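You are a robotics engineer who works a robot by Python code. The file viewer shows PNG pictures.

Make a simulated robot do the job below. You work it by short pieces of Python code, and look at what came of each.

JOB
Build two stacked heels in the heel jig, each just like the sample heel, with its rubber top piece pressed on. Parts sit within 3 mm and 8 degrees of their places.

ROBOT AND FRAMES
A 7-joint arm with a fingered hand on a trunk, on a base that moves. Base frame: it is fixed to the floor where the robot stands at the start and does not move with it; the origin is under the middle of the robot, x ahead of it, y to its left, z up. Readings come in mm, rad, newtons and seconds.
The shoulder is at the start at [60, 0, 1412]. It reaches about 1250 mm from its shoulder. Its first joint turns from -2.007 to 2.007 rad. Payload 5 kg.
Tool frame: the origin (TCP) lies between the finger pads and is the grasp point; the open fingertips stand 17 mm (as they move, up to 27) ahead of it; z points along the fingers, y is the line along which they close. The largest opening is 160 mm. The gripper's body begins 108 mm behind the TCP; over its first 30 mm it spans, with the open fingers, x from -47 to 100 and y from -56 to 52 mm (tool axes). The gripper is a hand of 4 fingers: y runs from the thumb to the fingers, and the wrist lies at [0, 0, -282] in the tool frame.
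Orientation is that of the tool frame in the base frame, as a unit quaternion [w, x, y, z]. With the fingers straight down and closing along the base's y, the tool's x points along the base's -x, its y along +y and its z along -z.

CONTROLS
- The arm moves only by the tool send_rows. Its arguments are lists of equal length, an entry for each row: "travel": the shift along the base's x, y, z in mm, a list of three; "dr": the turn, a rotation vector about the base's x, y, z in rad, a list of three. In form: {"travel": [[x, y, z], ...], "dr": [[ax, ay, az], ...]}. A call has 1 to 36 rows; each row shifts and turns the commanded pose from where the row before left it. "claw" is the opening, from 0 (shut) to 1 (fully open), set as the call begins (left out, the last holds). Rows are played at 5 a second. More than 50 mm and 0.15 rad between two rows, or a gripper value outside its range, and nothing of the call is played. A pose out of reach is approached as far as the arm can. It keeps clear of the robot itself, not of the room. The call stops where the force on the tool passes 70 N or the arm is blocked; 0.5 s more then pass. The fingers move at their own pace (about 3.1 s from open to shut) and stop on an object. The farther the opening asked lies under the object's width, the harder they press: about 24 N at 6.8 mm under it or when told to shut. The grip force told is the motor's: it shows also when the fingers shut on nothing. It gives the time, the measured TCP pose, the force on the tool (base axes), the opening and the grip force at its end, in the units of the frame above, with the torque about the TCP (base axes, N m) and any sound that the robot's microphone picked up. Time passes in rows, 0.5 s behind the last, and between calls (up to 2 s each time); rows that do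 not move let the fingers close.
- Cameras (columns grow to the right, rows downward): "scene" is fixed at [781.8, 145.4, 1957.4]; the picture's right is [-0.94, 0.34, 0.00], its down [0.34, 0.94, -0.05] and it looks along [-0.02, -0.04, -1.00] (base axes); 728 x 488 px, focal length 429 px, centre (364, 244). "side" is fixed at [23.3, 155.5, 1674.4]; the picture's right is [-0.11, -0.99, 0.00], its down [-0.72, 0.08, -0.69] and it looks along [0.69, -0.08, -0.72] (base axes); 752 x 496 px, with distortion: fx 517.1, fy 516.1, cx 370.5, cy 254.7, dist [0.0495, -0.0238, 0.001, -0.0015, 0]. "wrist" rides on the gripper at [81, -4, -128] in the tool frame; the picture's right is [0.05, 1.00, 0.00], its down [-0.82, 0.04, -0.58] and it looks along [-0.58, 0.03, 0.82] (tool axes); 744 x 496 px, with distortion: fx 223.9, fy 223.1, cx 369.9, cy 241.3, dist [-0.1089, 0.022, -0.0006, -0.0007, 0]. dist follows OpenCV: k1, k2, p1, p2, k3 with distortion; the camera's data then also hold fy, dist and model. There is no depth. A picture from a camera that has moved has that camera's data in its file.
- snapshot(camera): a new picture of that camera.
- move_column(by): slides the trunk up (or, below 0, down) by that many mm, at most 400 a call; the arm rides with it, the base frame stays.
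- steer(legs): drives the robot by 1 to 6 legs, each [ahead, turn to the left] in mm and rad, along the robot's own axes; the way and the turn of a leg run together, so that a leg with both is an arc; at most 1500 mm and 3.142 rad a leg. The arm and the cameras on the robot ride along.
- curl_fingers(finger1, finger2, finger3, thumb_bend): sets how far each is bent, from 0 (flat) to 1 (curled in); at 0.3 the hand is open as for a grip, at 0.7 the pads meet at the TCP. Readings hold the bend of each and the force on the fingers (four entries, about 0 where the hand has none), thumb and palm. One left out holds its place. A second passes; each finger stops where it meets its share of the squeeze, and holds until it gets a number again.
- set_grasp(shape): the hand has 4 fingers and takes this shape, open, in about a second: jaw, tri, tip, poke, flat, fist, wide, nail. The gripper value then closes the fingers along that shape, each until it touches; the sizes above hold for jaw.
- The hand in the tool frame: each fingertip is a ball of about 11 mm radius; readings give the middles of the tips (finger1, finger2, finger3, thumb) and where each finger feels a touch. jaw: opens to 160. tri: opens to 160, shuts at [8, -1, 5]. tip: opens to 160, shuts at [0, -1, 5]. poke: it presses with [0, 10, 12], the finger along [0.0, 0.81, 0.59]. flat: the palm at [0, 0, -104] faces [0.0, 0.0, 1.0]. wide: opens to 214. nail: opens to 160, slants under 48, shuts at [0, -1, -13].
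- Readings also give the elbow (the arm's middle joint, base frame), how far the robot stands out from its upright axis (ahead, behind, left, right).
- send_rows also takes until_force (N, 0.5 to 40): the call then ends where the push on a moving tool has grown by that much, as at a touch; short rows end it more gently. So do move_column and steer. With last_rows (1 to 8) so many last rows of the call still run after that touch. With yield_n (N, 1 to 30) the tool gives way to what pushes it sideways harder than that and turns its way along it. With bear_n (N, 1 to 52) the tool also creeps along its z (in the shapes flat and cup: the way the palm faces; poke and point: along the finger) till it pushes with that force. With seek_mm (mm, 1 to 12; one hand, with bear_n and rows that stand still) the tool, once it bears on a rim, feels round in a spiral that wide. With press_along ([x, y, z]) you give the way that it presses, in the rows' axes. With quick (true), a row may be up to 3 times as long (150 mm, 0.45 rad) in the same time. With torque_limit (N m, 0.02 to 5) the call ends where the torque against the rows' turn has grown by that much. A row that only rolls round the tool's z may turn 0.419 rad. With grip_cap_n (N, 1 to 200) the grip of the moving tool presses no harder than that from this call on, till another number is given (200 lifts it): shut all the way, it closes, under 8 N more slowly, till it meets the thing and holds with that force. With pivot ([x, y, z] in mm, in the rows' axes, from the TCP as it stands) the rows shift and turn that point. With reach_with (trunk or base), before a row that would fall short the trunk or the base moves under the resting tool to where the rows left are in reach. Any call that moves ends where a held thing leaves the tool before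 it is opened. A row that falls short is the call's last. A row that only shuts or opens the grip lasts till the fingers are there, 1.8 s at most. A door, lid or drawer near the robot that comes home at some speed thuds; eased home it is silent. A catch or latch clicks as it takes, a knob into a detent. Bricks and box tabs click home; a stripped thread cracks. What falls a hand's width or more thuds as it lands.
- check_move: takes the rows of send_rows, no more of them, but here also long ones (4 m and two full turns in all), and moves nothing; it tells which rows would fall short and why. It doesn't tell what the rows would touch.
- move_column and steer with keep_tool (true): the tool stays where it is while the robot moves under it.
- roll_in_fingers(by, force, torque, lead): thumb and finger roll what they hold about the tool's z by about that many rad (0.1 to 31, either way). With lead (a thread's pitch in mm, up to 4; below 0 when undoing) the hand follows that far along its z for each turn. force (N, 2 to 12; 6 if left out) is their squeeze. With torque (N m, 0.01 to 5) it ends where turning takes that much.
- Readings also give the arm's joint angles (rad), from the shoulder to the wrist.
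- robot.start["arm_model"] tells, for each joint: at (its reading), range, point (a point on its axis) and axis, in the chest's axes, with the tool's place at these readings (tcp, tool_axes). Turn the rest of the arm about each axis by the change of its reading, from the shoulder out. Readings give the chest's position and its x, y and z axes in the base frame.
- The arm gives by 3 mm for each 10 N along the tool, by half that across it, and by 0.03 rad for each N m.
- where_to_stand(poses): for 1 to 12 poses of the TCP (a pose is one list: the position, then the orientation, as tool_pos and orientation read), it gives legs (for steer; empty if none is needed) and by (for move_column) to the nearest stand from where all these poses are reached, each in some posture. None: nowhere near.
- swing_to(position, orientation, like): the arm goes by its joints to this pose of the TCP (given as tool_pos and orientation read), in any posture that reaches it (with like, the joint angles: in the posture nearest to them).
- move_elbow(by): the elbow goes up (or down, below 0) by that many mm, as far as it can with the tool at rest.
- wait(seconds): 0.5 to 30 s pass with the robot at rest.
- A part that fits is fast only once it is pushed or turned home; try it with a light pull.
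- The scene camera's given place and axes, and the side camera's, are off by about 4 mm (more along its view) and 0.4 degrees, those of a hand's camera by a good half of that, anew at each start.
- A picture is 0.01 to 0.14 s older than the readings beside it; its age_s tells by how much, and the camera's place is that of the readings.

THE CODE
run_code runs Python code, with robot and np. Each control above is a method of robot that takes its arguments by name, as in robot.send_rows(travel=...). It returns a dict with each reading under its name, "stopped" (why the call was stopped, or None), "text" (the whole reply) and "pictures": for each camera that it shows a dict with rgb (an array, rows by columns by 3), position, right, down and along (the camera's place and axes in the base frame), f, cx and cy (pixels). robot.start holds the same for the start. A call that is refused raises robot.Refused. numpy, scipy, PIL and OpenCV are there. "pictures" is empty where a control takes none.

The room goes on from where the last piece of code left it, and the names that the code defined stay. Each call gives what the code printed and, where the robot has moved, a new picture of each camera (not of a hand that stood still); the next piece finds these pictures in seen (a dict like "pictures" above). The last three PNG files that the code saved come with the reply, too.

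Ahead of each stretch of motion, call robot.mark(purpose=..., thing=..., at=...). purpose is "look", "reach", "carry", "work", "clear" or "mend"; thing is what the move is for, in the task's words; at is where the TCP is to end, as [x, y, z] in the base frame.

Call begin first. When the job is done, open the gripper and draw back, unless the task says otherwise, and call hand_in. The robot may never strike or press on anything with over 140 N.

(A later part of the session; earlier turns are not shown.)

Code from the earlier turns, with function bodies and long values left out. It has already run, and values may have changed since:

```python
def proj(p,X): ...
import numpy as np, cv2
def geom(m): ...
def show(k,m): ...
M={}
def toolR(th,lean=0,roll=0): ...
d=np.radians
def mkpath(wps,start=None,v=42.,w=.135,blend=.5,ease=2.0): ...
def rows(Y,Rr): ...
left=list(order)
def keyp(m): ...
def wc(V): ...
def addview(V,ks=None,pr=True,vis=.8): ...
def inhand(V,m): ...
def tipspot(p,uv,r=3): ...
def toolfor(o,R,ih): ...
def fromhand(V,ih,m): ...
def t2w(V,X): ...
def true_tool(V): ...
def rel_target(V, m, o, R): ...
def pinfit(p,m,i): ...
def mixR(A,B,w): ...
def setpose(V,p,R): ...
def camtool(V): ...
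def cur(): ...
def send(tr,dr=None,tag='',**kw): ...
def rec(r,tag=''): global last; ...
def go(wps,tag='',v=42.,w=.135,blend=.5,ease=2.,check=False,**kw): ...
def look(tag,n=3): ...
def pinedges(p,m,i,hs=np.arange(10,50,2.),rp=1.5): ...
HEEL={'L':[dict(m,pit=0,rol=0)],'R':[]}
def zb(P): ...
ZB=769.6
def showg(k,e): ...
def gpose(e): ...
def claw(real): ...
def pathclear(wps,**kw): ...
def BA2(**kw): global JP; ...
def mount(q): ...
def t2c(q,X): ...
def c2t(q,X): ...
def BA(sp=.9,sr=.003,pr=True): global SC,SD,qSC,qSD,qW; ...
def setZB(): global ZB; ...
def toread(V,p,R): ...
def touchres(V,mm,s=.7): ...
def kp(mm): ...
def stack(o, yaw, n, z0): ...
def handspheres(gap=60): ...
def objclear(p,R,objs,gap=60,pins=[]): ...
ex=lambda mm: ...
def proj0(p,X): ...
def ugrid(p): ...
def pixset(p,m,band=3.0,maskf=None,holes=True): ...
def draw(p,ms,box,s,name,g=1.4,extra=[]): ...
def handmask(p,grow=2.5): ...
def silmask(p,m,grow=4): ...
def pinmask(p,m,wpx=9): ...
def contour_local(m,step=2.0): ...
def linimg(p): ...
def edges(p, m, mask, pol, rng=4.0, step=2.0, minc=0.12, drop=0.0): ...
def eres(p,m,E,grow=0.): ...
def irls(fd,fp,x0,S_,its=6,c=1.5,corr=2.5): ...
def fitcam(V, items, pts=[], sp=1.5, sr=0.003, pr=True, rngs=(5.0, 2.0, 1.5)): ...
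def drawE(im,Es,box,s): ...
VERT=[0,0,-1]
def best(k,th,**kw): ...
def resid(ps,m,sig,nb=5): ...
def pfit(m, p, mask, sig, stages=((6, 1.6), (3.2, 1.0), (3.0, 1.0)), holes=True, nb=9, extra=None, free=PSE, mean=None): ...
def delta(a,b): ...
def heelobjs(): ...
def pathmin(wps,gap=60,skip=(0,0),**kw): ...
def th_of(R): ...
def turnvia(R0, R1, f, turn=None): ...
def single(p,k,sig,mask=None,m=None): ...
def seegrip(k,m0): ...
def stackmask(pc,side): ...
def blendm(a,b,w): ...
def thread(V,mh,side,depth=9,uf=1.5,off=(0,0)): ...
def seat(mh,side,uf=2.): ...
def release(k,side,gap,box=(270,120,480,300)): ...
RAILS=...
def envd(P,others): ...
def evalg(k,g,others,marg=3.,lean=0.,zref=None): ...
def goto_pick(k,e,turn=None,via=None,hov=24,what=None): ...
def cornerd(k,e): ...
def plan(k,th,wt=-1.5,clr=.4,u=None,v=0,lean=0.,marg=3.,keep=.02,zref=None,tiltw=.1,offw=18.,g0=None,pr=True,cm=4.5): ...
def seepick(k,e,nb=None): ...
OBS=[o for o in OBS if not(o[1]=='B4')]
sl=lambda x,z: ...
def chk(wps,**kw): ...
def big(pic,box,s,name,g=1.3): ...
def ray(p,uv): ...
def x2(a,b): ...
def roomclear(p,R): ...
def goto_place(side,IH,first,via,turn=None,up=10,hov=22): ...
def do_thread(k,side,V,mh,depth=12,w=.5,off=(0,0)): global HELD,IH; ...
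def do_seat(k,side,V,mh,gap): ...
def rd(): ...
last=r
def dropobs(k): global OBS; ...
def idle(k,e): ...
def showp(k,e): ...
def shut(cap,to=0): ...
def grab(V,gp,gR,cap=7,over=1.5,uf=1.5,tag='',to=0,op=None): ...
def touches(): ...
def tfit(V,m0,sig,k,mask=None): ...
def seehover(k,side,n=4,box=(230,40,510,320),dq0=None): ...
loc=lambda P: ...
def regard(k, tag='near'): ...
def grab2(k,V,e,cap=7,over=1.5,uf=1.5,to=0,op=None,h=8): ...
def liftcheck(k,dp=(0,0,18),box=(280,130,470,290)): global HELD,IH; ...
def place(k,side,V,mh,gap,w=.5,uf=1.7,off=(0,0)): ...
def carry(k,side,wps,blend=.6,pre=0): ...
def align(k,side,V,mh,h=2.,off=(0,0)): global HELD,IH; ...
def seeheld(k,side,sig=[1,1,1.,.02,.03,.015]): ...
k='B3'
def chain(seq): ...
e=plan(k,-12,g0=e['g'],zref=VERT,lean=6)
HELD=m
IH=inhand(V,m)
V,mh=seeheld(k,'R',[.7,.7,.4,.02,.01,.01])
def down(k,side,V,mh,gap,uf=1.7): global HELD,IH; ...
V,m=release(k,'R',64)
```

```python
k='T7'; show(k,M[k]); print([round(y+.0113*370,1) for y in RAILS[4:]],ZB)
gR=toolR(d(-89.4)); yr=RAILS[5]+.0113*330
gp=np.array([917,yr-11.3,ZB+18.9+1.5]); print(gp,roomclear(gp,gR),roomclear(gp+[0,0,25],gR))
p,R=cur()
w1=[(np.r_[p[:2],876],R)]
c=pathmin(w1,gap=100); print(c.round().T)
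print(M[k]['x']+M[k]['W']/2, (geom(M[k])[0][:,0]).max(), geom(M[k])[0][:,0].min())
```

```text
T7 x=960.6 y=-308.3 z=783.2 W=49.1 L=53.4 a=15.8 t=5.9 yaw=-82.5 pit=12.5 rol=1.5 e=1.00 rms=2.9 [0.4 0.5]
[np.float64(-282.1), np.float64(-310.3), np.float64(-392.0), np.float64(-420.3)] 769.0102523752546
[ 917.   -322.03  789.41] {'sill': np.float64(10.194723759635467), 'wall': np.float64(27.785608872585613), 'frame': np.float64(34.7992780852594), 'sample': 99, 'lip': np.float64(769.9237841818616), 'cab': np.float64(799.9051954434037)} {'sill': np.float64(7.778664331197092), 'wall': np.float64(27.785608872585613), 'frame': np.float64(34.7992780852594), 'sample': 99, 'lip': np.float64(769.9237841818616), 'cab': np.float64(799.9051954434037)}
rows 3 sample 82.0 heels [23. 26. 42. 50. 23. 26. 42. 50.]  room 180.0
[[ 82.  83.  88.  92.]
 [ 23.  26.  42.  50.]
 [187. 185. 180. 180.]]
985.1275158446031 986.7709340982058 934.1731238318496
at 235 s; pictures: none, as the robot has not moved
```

```python
r=go([(np.r_[p[:2],868],R),(np.array([745,-170,884.]),turnvia(R,gR,.5))],'clear',blend=.6,claw=.63); print(last['fingertips'])
robot.mark(purpose='reach',thing='fifth lift (tan) for the left heel, under the sill',at=gp.round().tolist())
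wps=[(np.array([830,-300,866.]),gR),(gp+[-26,0,48],gR),(gp+[-4,0,22],gR)]
c=pathmin(wps,gap=141,blend=.6); print(c.round().T); chk(wps,blend=.6)
assert c[:,0].min()>12 and c[:,2].min()>8
r=go(wps,'to T7',blend=.6,claw=.88); print(last['fingertips'])
R0_=list(RAILS); V=seepick(k,e); RAILS[:]=R0_; show(k,M[k])
```

```text
[clear] t=236.4 stop=None pos=[746.7, -170.7, 881.5] dev=[ 1.7 -0.7 -2.5  2.9 -2.6  6.2] F=[-0.5, -0.9, -0.2] gap=97.2 grip=0.0 f2=[-0.6 60.1  7.3] th=[  0.1 -61.7   3.6] ff=[0.0, 0.0, 0.1, 0.0, 0.1, 0.0] q=[-0.18  0.74 -0.58  2.07  0.73  0.52  2.21] {}
[[29.7, 126.0, -15.1], [-0.6, 60.1, 7.3], [-30.2, 124.7, -15.1], [0.1, -61.7, 3.6]]
rows 9 sample 40.0 heels [105. 109. 120. 136. 197. 206. 208. 208.] 136.0 room 12.0
[[ 40.  40.  47.  70.  97. 124. 141. 146. 136. 132.]
 [105. 109. 120. 136. 158. 183. 197. 206. 208. 208.]
 [144. 139. 125. 105.  85.  65.  45.  35.  17.  12.]]
9 every row is in reach
fingertips at the last pose, as now bent (base frame): [[789.0, -354.0, 823.0], [853.0, -323.0, 801.0], [788.0, -294.0, 823.0], [975.0, -322.0, 804.0]]
[to T7] t=238.6 stop=None pos=[912.9, -322.8, 809.9] dev=[-0.1 -0.8 -1.5 -0.   2.8  0.8] F=[1.3, 0.8, -1.0] gap=140.1 grip=0.1 f2=[ 0.3 81.2  6.5] th=[ -0.3 -82.4   3.8] ff=[0.0, 0.1, 0.0, 0.0, 0.0, 0.0] q=[ 0.08  1.12 -0.56  1.41  0.71  0.82  2.25] {}
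[[29.7, 126.0, -15.1], [0.3, 81.2, 6.5], [-30.2, 124.7, -15.1], [-0.3, -82.4, 3.8]]
T7 d=[ 0.5 -0.3  0.9] [ 0.4  0.  -0.6] rms=2.9 sd=[0.09 0.18 0.29 0.17 0.43 0.31]
jig shift [ 0.05 -0.02  0.01]
dq [-0.47  0.2  -0.48  0.15  1.34 -1.41] mount [ 0.29  1.25 -0.99]
ZB 769.0 B2 775.0
T7 x=960.6 y=-308.3 z=783.3 W=49.1 L=53.4 a=15.8 t=5.9 yaw=-82.5 pit=12.5 rol=1.5 e=1.00 rms=2.9 [0.4 0.5]
at 239 s; pictures: scene, wrist, side, a.png
```

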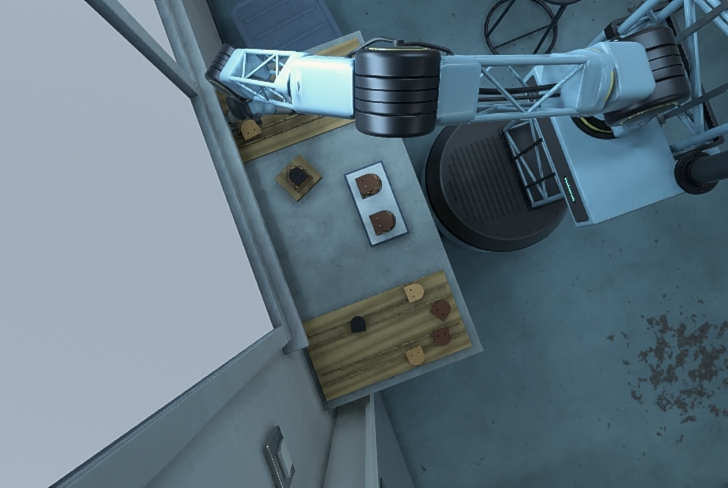

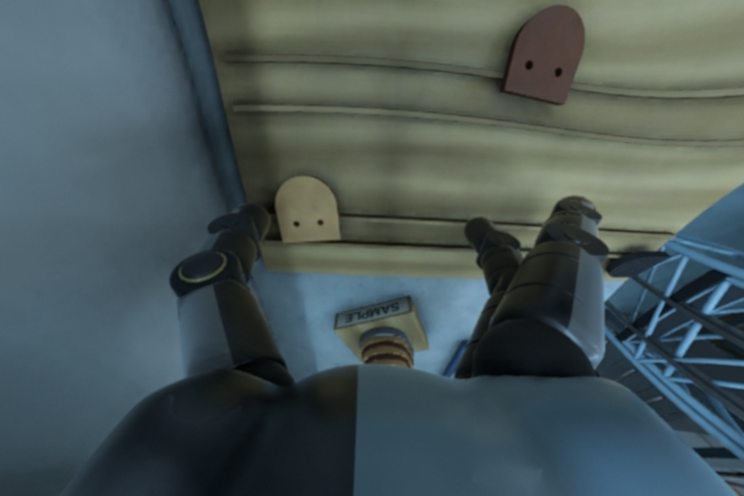

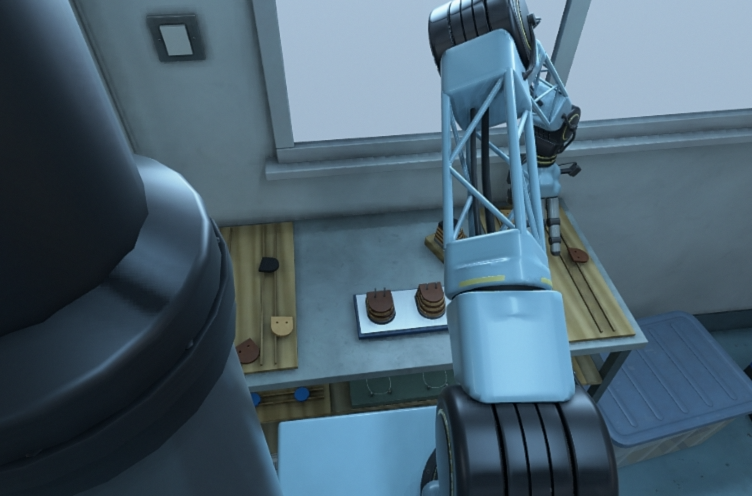

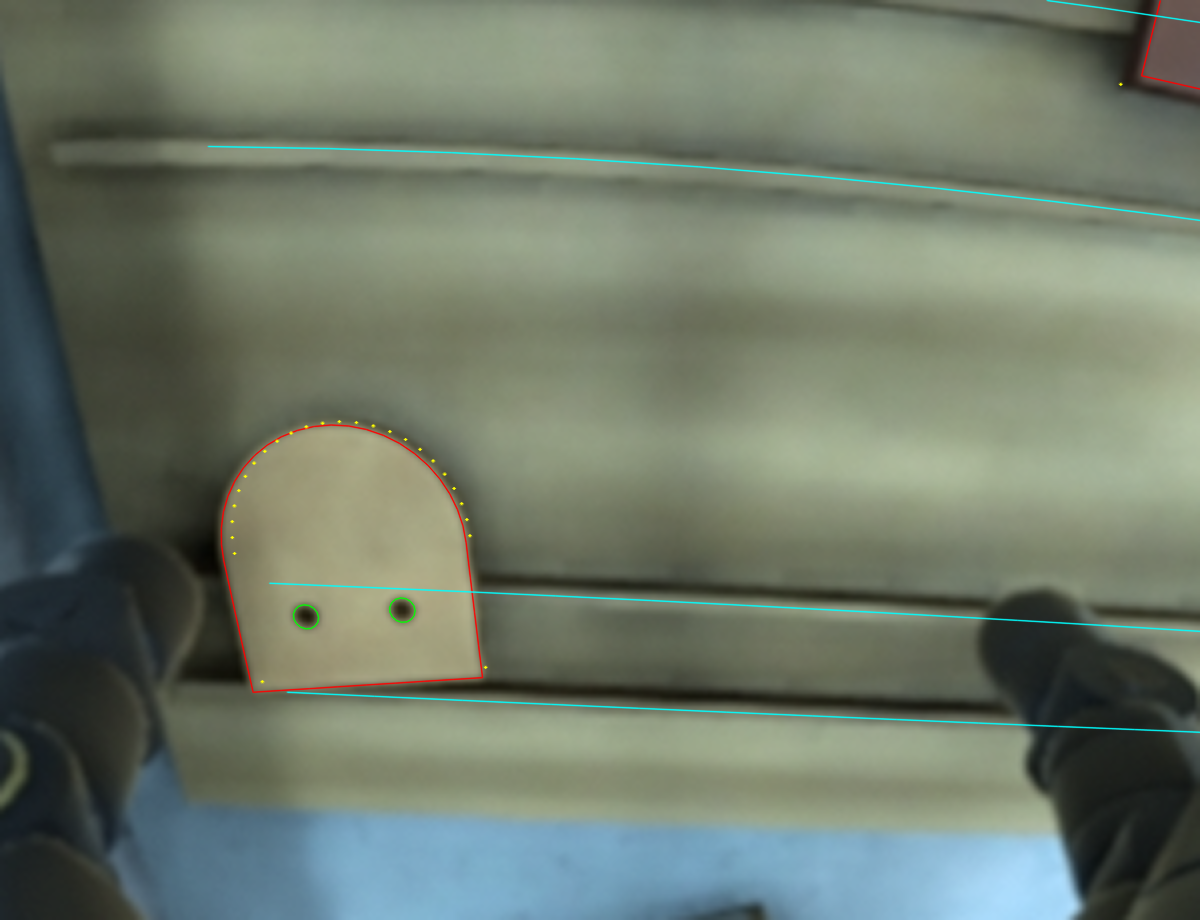

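```python
gp=np.array([917.8,-322.6,ZB+18.9+1.5]); tp,tR=toread(V,gp,gR)
r=go([(tp+[0,0,9],tR),(tp,tR)],'behind T7',v=6,ease=.3,blend=.2,until_force=1.5)
if not r['stopped']:
    robot.mark(purpose='work',thing='rake the lift out from under the sill',at=gp.round().tolist())
    r=send([[0,0,0]]*8,tag='rake',claw=claw(58))
dq=V['dq'].copy(); V=look('T7_raked',4); V['dq']=dq; pc=wc(V)
draw(pc,[dict(M[k],x=M[k]['x']-39)],(270,130,480,290),5,'a.png',1.3,extra=[np.array([[x,y+.0113*(x-600),ZB+7] for x in range(600,1000,20)]) for y in RAILS]);
```

```text
[behind T7] t=240.0 stop=None pos=[917.5, -322.7, 788.1] dev=[-0.8  0.1 -1.8 -1.3 -0.1 -2. ] F=[0.0, 0.1, 0.1] gap=140.1 grip=0.1 f2=[ 0.3 81.2  6.5] th=[ -0.3 -82.4   3.8] ff=[0.1, 0.1, 0.0, 0.1, 0.1, 0.1] q=[ 0.09  1.15 -0.55  1.39  0.72  0.81  2.25] {}
[rake] t=243.7 stop=None pos=[917.5, -322.7, 788.0] dev=[-0.6  0.1 -1.3 -0.9 -0.1 -1.4] F=[0.4, -0.6, 0.9] gap=55.3 grip=0.0 f2=[ 0.2 37.8  5.5] th=[  0.9 -39.9   4.2] ff=[0.0, 0.0, 0.0, 0.1, 0.1, 0.1] q=[ 0.09  1.15 -0.55  1.39  0.72  0.81  2.25] {'mean force': [0.19, -0.06, 0.04]}
at 244 s; pictures: scene, wrist, side, a.png
```

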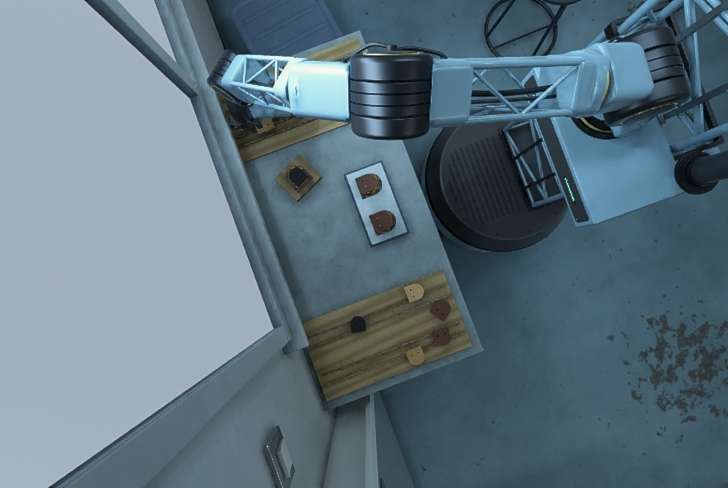

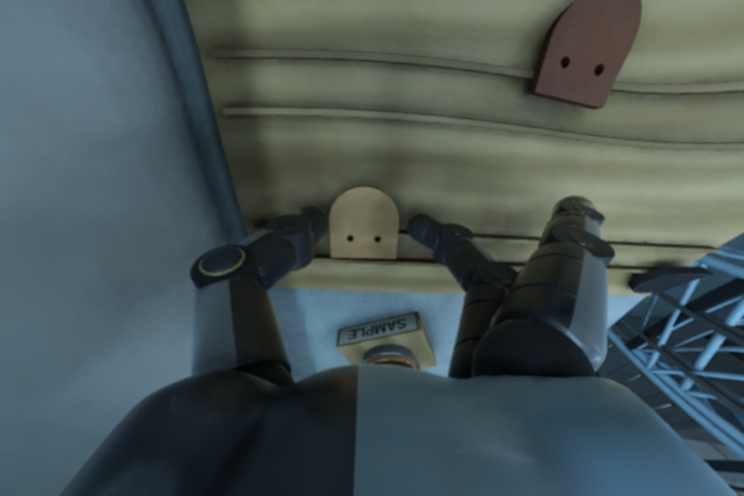

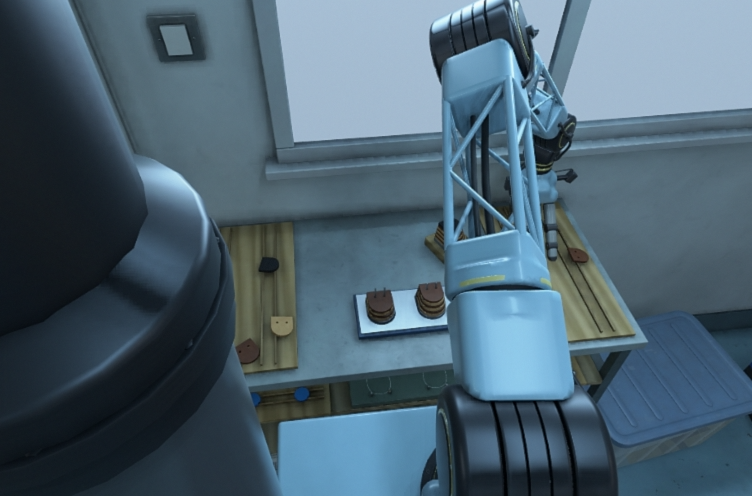

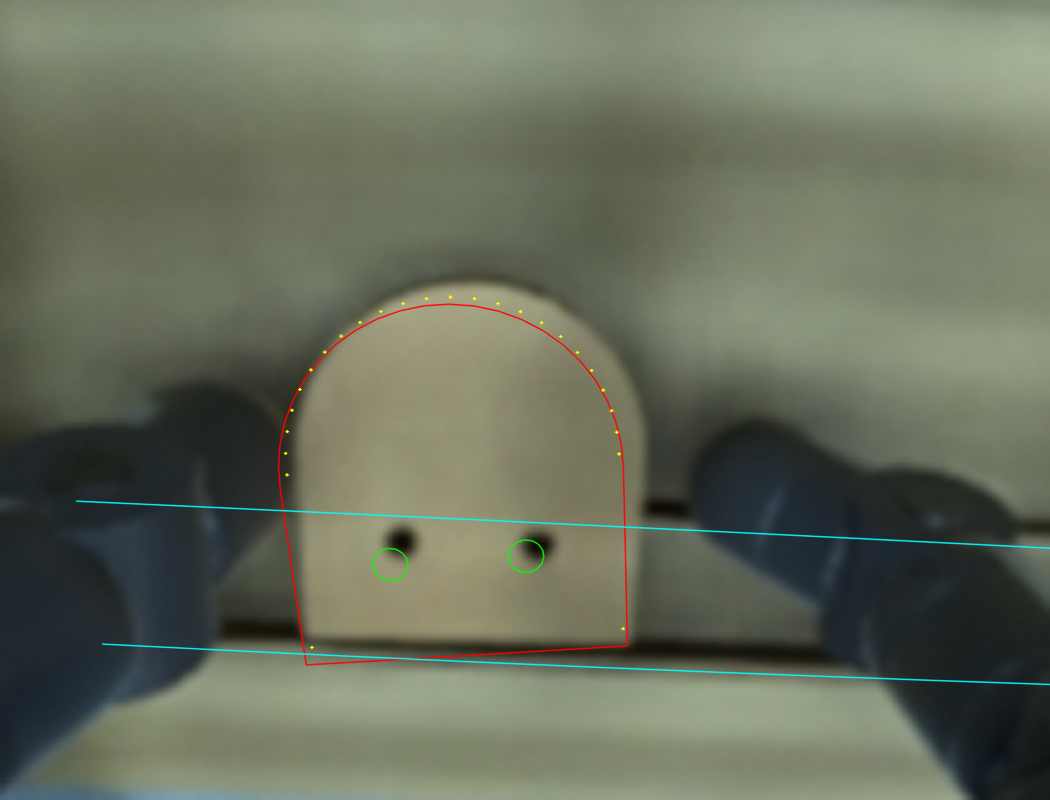

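```python
m=pfit(dict(M[k],x=M[k]['x']-41,y=M[k]['y']-2.5,yaw=d(-87)),pc,handmask(V),[3,3,.5,.1,.015,.015]); show(k,m); M[k]=m; dropobs(k); OBS.append((V['tag'],k,proj(pc,keyp(m)),.25))
tp,tR=true_tool(V); print(tp,th_of(tR))
g0=np.array([11.5,0,1.5,d(-92),0]); e=plan(k,-89.4,g0=g0,zref=VERT,clr=0.,keep=.1); gp,gR=gpose(e); print(toread(V,gp,gR)[0]-cur()[0])
```

```text
T7 x=920.0 y=-311.7 z=783.9 W=49.1 L=53.4 a=15.8 t=5.9 yaw=-87.5 pit=11.5 rol=0.3 e=1.00 rms=3.0 [0.4 0.5]
dropped 7
[ 917.37 -322.6   788.02] -89.46592625813528
T7 cost 1.6 th -88 jig 181 uvw [11.4  1.4  0.8] dir [-90.   1.] ang [2. 6.] w [0.2 1.2] off 3 gap 49.1 {'board': 0.0, 'rail': 0.1} {'sill': 8, 'wall': 24}
      idle {'rail': 3.7, 'board': 3.5} tcp [ 920.2 -323.1  787.3] z [-0.01 -0.   -1.  ]
[ 2.86 -0.49 -0.67]
at 244 s; pictures: none, as the robot has not moved
```

```python
robot.mark(purpose='reach',thing='fifth lift (tan) for the left heel',at=[918,-323,787])
r=send([[.5,-.3,-.7],[.3,0,-.7],[0,0,-.6]],tag='down',until_force=1.3)
shut(7); V,HELD,IH=seegrip(k,dict(M[k],x=M[k]['x']-1.5))
```

```text
[down] t=244.8 stop=stopped in row 3: the force on the tool changed by as much a pos=[919.1, -324.6, 787.1] dev=[ 0.4 -1.5  0.   0.7  1.6 -0.8] F=[-0.4, 0.3, 0.9] gap=55.3 grip=0.1 f2=[ 0.2 37.8  5.5] th=[  0.9 -39.9   4.2] ff=[0.0, 0.8, 0.0, 0.1, 0.1, 0.0] q=[ 0.09  1.15 -0.55  1.38  0.72  0.81  2.25] {'touch': [None, [-0.8, 36.7, 17.6], None, None]}
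[close] t=245.7 stop=None pos=[919.0, -323.0, 787.4] dev=[ 0.2  0.6  0.3 -1.   2.5 -0.6] F=[0.0, -0.4, 1.9] gap=46.6 grip=7.4 f2=[ 0.4 34.5  5.8] th=[  0.4 -35.3   4.3] ff=[0.0, 2.2, 0.0, 0.1, 1.7, 0.0] q=[ 0.09  1.15 -0.55  1.38  0.72  0.81  2.25] {'mean force': [0.13, -0.1, 0.9], 'touch': [None, [-1.4, 26.5, 10.7], None, [-3.7, -26.7, 9.4]]}
   idle [[30.0, 126.0, -15.0], [-30.0, 124.0, -14.0]]
   touch angles [29, 27]
T7 d=[-0.7 -0.9 -0.9] [ 0.4 -0.3 -0.1] rms=3.2 sd=[0.03 0.14 0.23 0.14 0.42 0.31]
   in hand [-10.21   0.58   3.95] touch in part [array([  8.9, -26.3,  -5. ]), array([ 8.5, 27. , -3.9])]
at 246 s; pictures: scene, wrist, side, a.png
```

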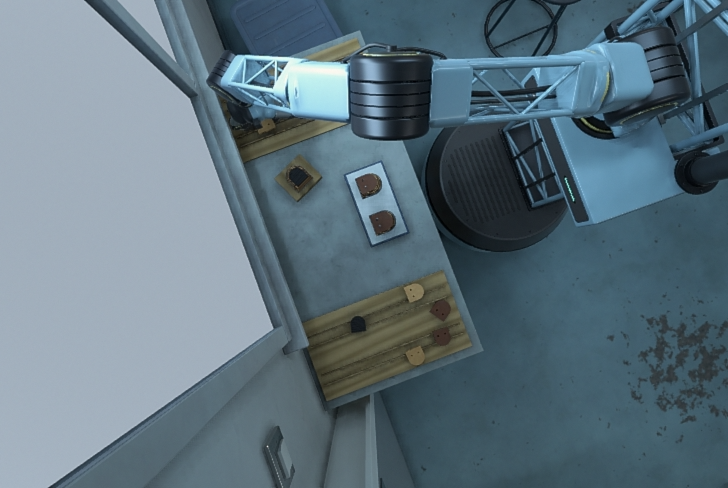

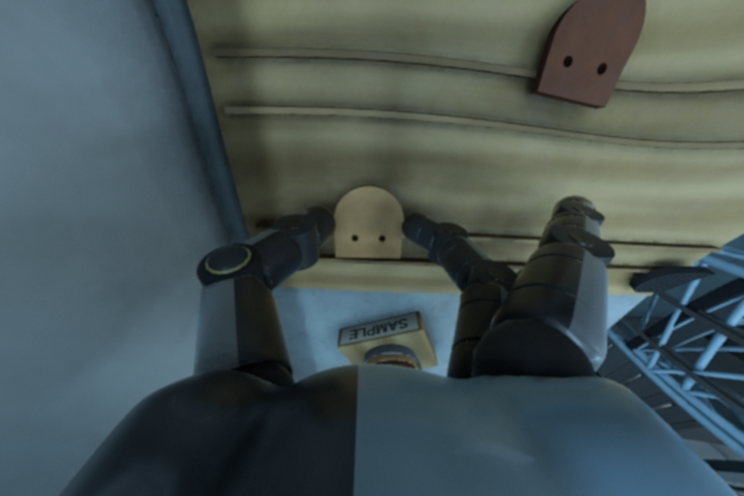

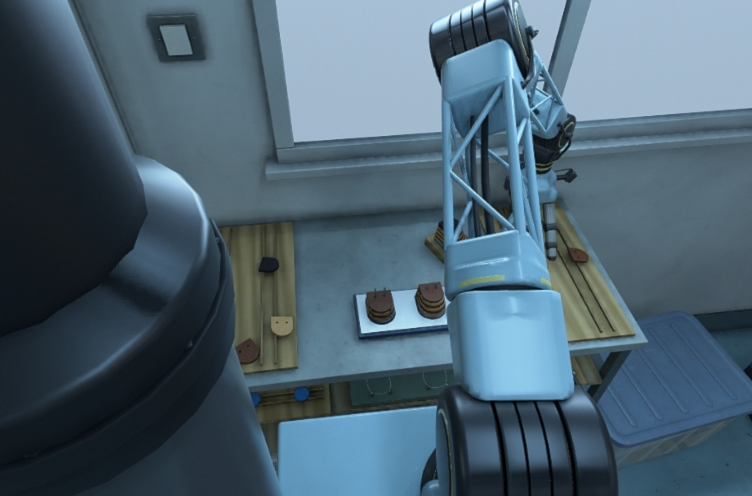

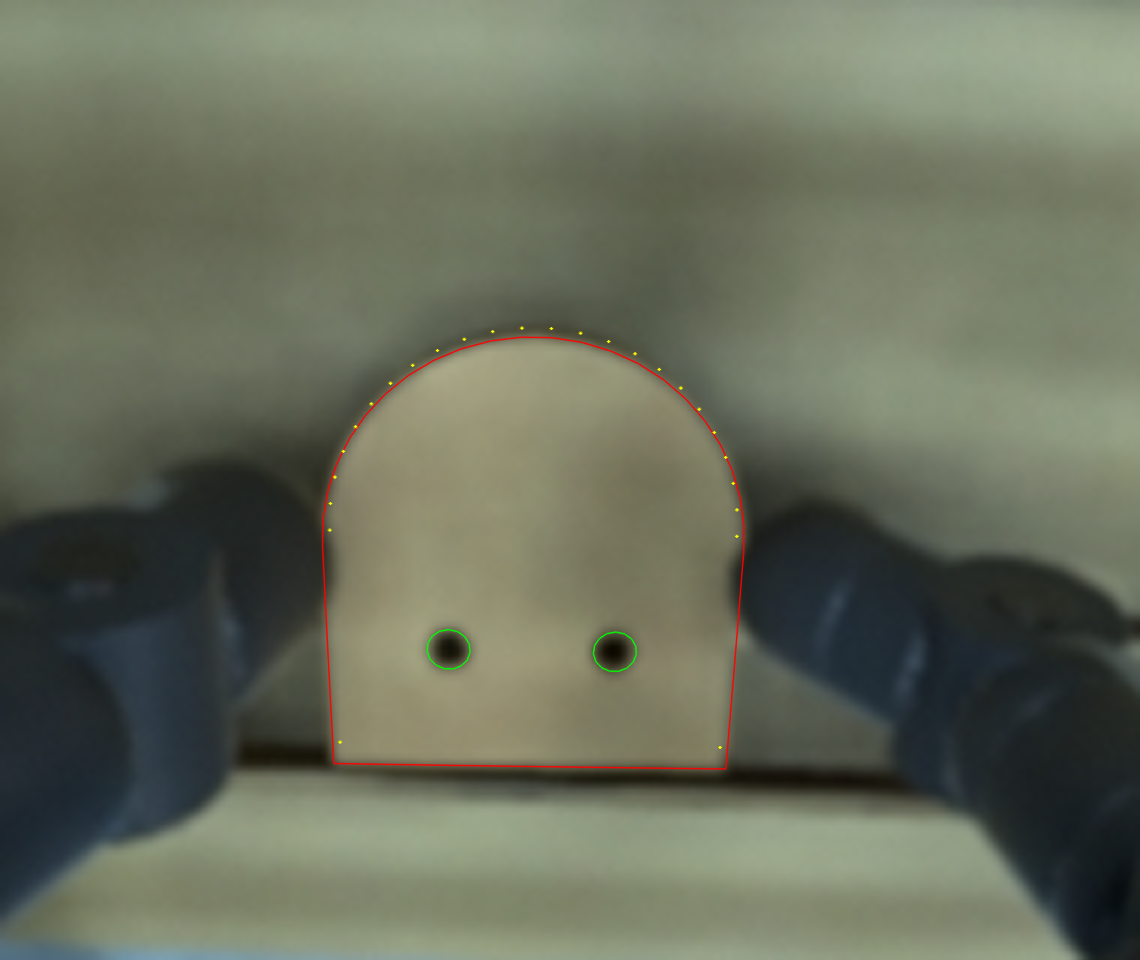

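```python
wps,hp=goto_place('L',IH,[(-3,0,20)],[([860,-312,848],.03),([770,-250,880],.3),([715,-110,892],.7),([704,-10,892],.95)],turn=-92,up=6)
c=pathmin(wps,gap=50,blend=.6); chk(wps,blend=.6); print(c.round().T)
```

```text
hover [707.   54.4 855.1] 178.7 [-0.19 -0.   -0.98]
rows 18 sample 104.0 heels [208. 207. 204. 193.  38.  28.  20.  17.] 38.0 room 9.0
18 would fall short: row 12, 13, 14, 15, 16, 17, 18 (row 12: joint 7 at its end (1 is at the shoulder); short by 5.0 mm and 0.017 rad; another posture of the arm reaches the last pose; with reach_with the robot looks for a place from which the rows are in reach)
fingertips at the last pose, as now bent (base frame): [[683.0, 180.0, 875.0], [707.0, 88.0, 849.0], [742.0, 178.0, 862.0], [706.0, 18.0, 85
[[122. 126. 135. 135. 129. 123. 122. 119. 110. 104. 105. 109. 114. 121. 135. 151. 164. 166. 164.]
 [208. 207. 204. 193. 169. 139. 115.  93.  72.  60.  58.  49.  41.  42.  39.  38.  28.  20.  17.]
 [ 10.   9.  23.  48.  56.  77. 103. 126. 142. 158. 172. 183. 192. 193. 193. 192. 188. 183. 181.]]
at 246 s; pictures: scene, wrist, side
```

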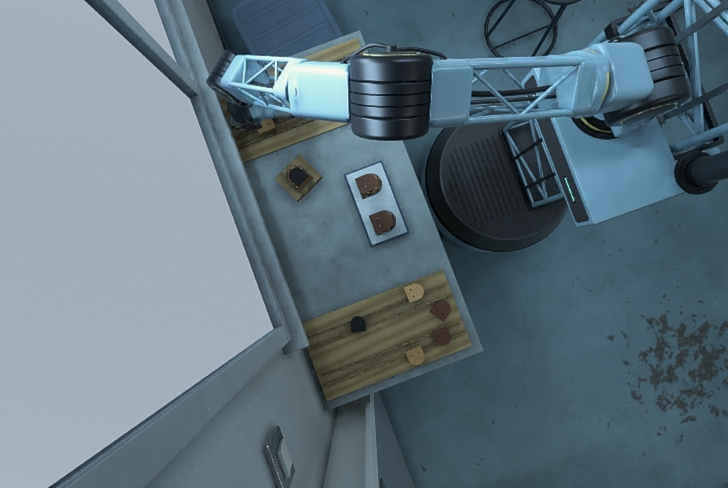

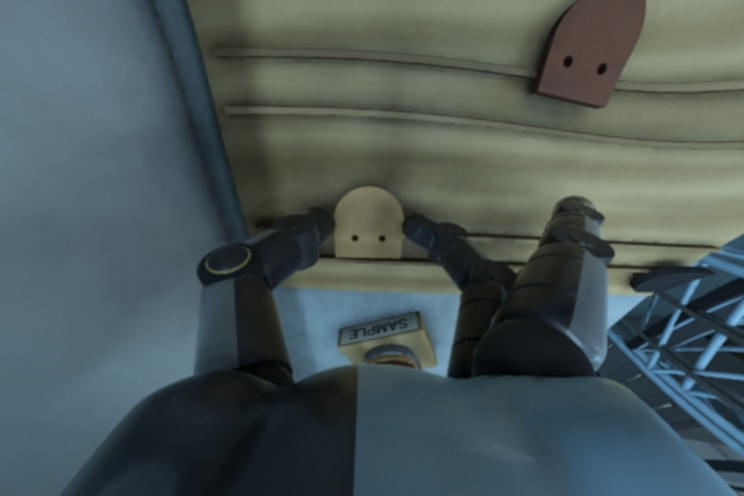

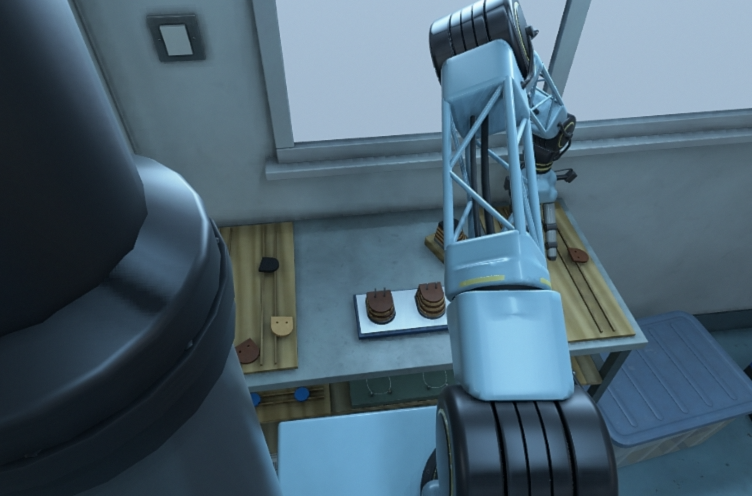

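```python
wps,hp=goto_place('L',IH,[(-3,0,20)],[([860,-312,848],.06),([760,-270,884],.3),([700,-140,896],.62),([702,0,894],.92)],turn=268,up=6)
Y,Rr=mkpath(wps,None,42,.148,.6,1.5); tr,dr=rows(Y,Rr); print(len(tr),np.linalg.norm(dr,axis=1).max())
c=pathmin(wps,gap=50,blend=.6); print(c.min(0)); assert c[:,0].min()>15 and c[:,1].min()>8 and c[:,2].min()>7
print(robot.check_move(travel=tr[:36],dr=dr[:36])['text'][:200])
robot.mark(purpose='carry',thing='fifth lift (tan) to the left heel',at=[707,54,820])
r=send([[0,0,0]],tag='squeeze') if False else None
tr=[[0,0,0]]+tr; dr=[[0,0,0]]+dr
r=send(tr[:36],dr[:36],'carry T7')
if len(tr)>36 and not r['stopped']: r=send(tr[36:],dr[36:],'carry T7')
left.remove(k)
V,mh=seehover(k,'L')
```

```text
hover [707.   54.4 855.1] 178.7 [-0.19 -0.   -0.98]
35 0.1447242156655202
rows 38 sample 43.0 heels [208. 208. 213. 225.  32.  29.  21.  17.] 32.0 room 8.0
[43.29 17.23  8.44]
every row is in reach
fingertips at the last pose, as now bent (base frame): [[683.0, 180.0, 875.0], [707.0, 88.0, 849.0], [742.0, 178.0, 862.0], [706.0, 18.0, 852.0]]
[carry T7] t=253.4 stop=None pos=[707.7, 53.9, 856.0] dev=[ 0.7 -0.5  0.9 -7.4 -1.  -2.8] F=[-0.2, -0.2, -0.6] gap=44.0 grip=7.2 f2=[-0.5 32.   5.9] th=[ -1.  -35.3   4.1] ff=[0.0, 5.7, 0.0, 0.0, 5.2, 0.0] q=[ 0.35  0.79  0.55  2.07 -0.63  0.67 -0.9 ] {'touch': [None, [-1.3, 24.4, 9.2], None, [-1.4, -25.2, 9.4]]}
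dq [ 0.44 -1.63  0.84 -2.05 -0.53 -0.04 -0.03] +- [0.62 0.69 0.6  2.63 2.68 0.78] rms 0.53 [154]
   touch n 1 [[-1.3, 24.4, 9.2], [-1.4, -25.2, 9.4]] h [-1.6 -1. ]
held d=[ 0.8 -0.7 -2.3] [-0.5 -0.7 -0.6] rms=5.2 sd=[0.08 0.04 0.2  0.16 0.53 0.32]
held x=718.0 y=51.6 z=848.2 W=49.1 L=53.4 a=15.8 t=5.9 yaw=-179.6 pit=-0.6 rol=-0.3 e=1.00 rms=5.2 [0.4 0.5]
at 253 s; pictures: scene, wrist, side, a.png
```

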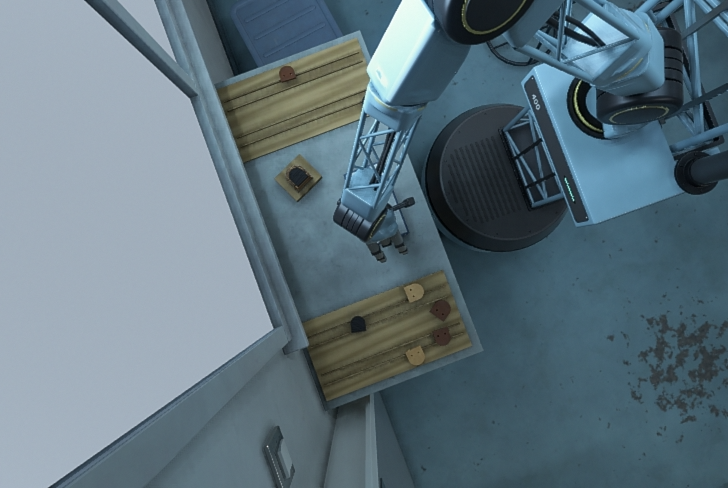

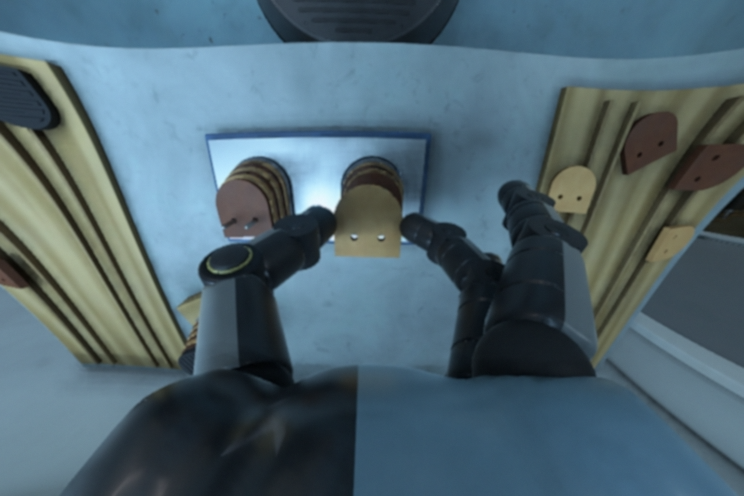

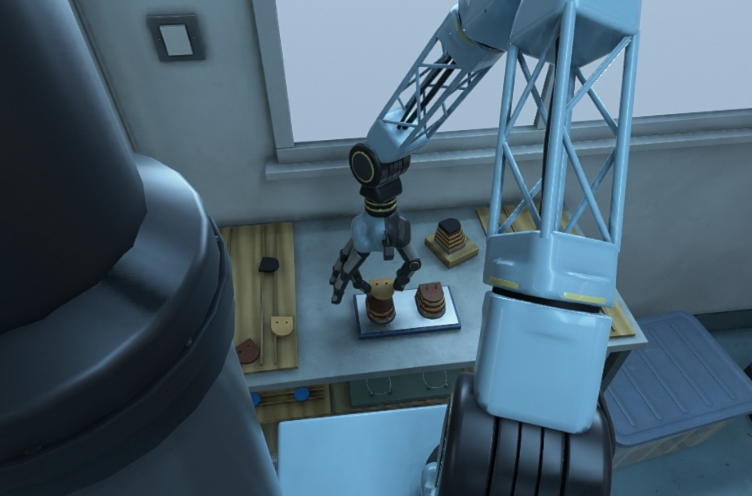

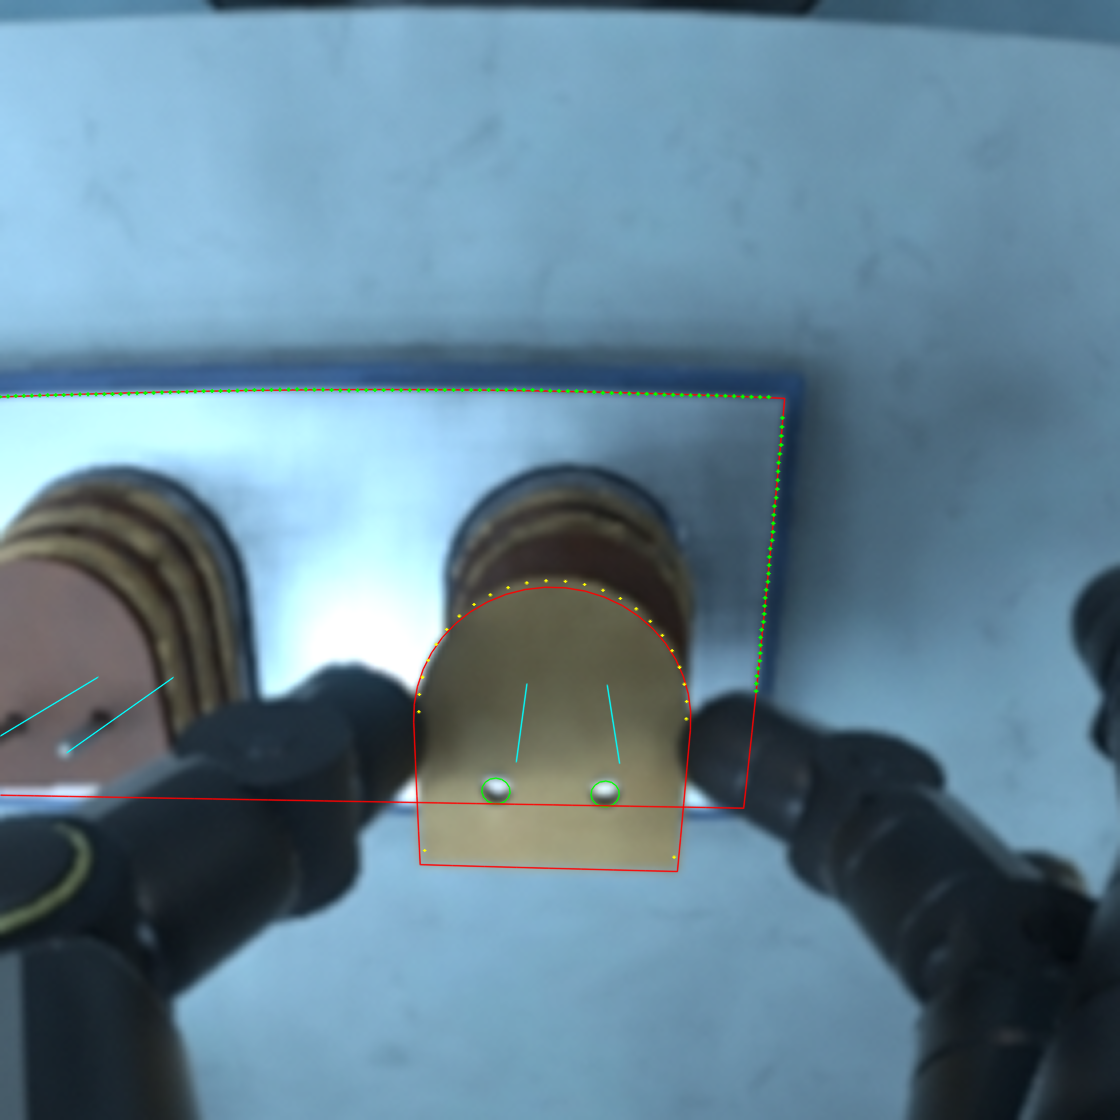

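```python
mh=blendm(fromhand(V,IH,HELD),mh,.9)
r=align(k,'L',V,mh,h=2.)
V,mh=seeheld(k,'L',[.7,.7,.4,.02,.01,.01]); show('L0',HEEL['L'][0])
```

```text
corr [-1.8  3.  -2.8] [-0.2 -0.5  0.6]
[align] t=254.1 stop=None pos=[705.2, 56.7, 851.9] dev=[-0.5 -0.3 -0.8 -0.5 -0.9  7.3] F=[-0.2, 0.5, -0.1] gap=44.0 grip=7.5 f2=[-0.5 32.   5.9] th=[ -1.  -35.3   4.1] ff=[0.1, 5.7, 0.0, 0.0, 5.2, 0.0] q=[ 0.34  0.79  0.55  2.08 -0.64  0.65 -0.89] {'touch': [None, [-1.6, 24.6, 8.2], None, [-1.3, -24.9, 9.1]]}
dq [ 0.22 -1.58  0.69 -1.92 -0.3  -0.49 -0.02] +- [0.61 0.68 0.59 2.63 2.69 0.78] rms 0.59 [152]
d=[-0.2 -0.1 -0.1] [-0.1 -1.  -0. ] rms=6.1 sd=[0.08 0.03 0.2  0.17 0.42 0.37]
held x=715.7 y=54.5 z=845.0 W=49.1 L=53.4 a=15.8 t=5.9 yaw=-179.0 pit=-1.0 rol=0.0 e=1.00 rms=6.1 [0.4 0.5]
L0 x=716.3 y=54.8 z=783.3 W=60.1 L=66.7 a=15.8 t=9.0 yaw=-179.0 pit=0.0 rol=0.0 e=1.00 rms=3.3 [1.]
at 254 s; pictures: scene, wrist, side, a.png
```

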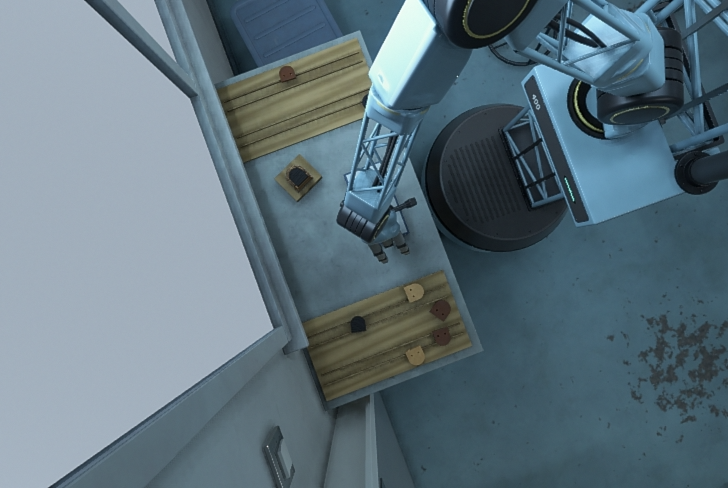

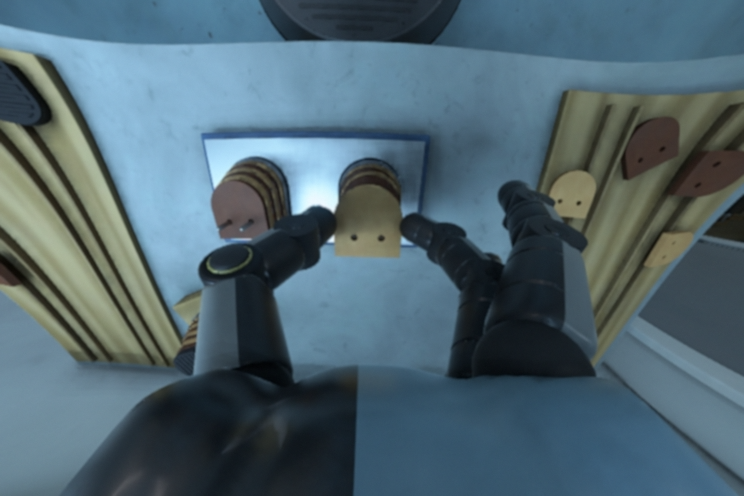

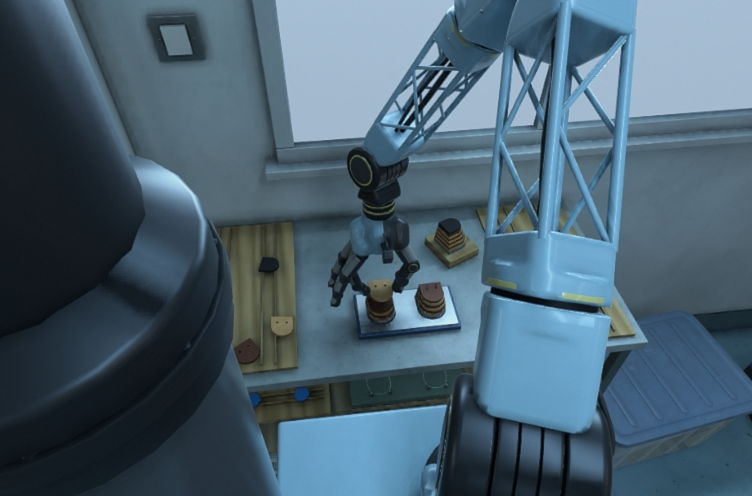

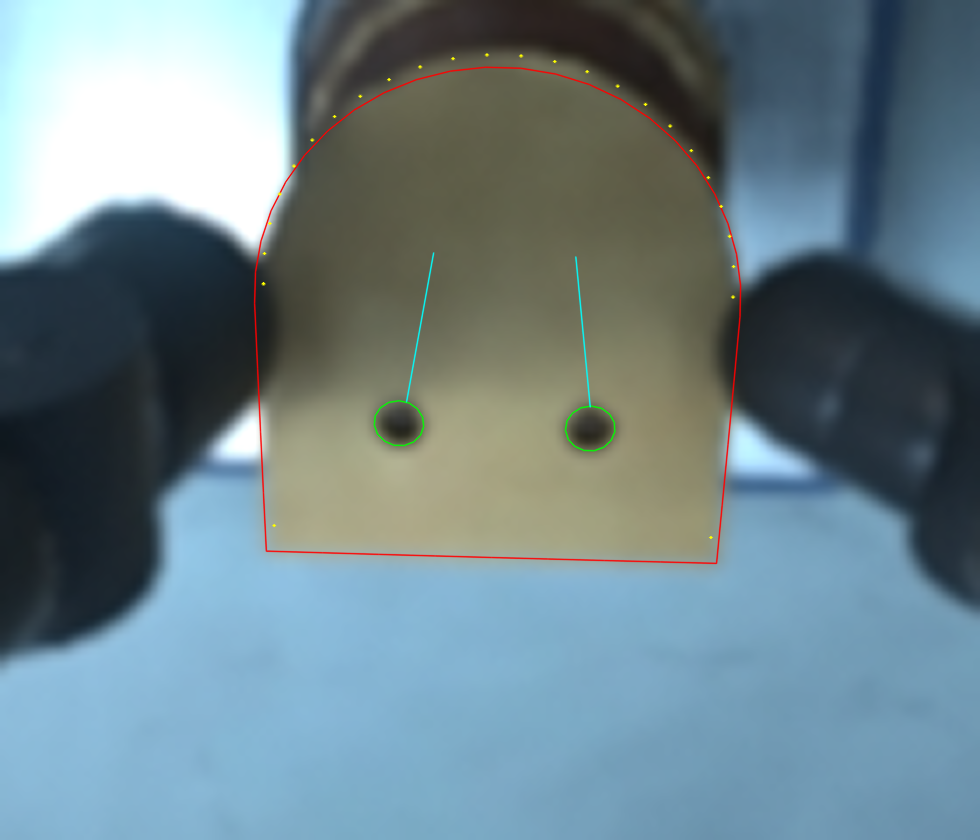

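```python
def down(k,side,V,mh,gap,uf=1.7,stay=1.3):
    global IH,HELD
    IH=inhand(V,mh); HELD=mh; hb=HEEL[side][0]; c=np.array([hb['x']-mh['x'],hb['y']-mh['y'],-.5]); D=mh['z']-mh['t']-HEEL[side][-1]['z']
    dz=[1.,1.5,2,2]; mid=D-stay-7-2
    if mid>0: nr=int(np.ceil(mid/4.5)); dz+=[mid/nr]*nr+[2]
    else: dz=[x*(D-stay-.5)/6.5 for x in dz]
    z0=cur()[0][2]
    r=send([c]+[[0,0,-x] for x in dz],tag='seat',until_force=uf); rest=D-(z0-cur()[0][2]); print('   corr',c.round(1),'%.1f over the seat (of %.1f)'%(rest,D))
    if rest<4.5: return release(k,side,gap)
    print('NOT RELEASED')
out=down(k,'L',V,mh,62)
```

```text
[seat] t=256.8 stop=None pos=[705.5, 57.2, 822.8] dev=[-0.7  0.2  0.2  0.2 -0.5  4.5] F=[0.3, -0.1, -0.2] gap=44.0 grip=6.6 f2=[-0.5 32.   5.9] th=[ -1.  -35.3   4.1] ff=[0.0, 5.8, 0.0, 0.1, 5.2, 0.0] q=[ 0.31  0.84  0.5   2.07 -0.68  0.61 -0.86] {'touch': [None, [-1.0, 24.2, 7.9], None, [-1.1, -25.5, 9.5]]}
   corr [ 0.6  0.3 -0.5] 1.4 over the seat (of 31.0)
[open] t=258.5 stop=None pos=[705.5, 57.5, 823.0] dev=[-0.5  0.4  0.4  0.1 -0.3  3.1] F=[0.1, -0.7, 1.1] gap=57.6 grip=0.1 f2=[-0.2 38.8  6. ] th=[  0.2 -41.1   3.7] ff=[0.1, 0.0, 0.0, 0.0, 0.0, 0.0] q=[ 0.31  0.84  0.5   2.07 -0.68  0.61 -0.86] {'mean force': [-0.11, -0.11, 0.15]}
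dq [ 0.33 -0.96  0.6  -0.34 -0.2   0.33 -0.05] +- [0.53 0.5  0.5  2.27 2.59 0.67] rms 0.52 [164]
placed d=[-1.   0.7  3.5] [-0.9 -3.7  1.5] rms=8.4 sd=[0.1  0.04 0.21 0.2  0.46 0.39]
at 259 s; pictures: scene, wrist, side, a.png
```

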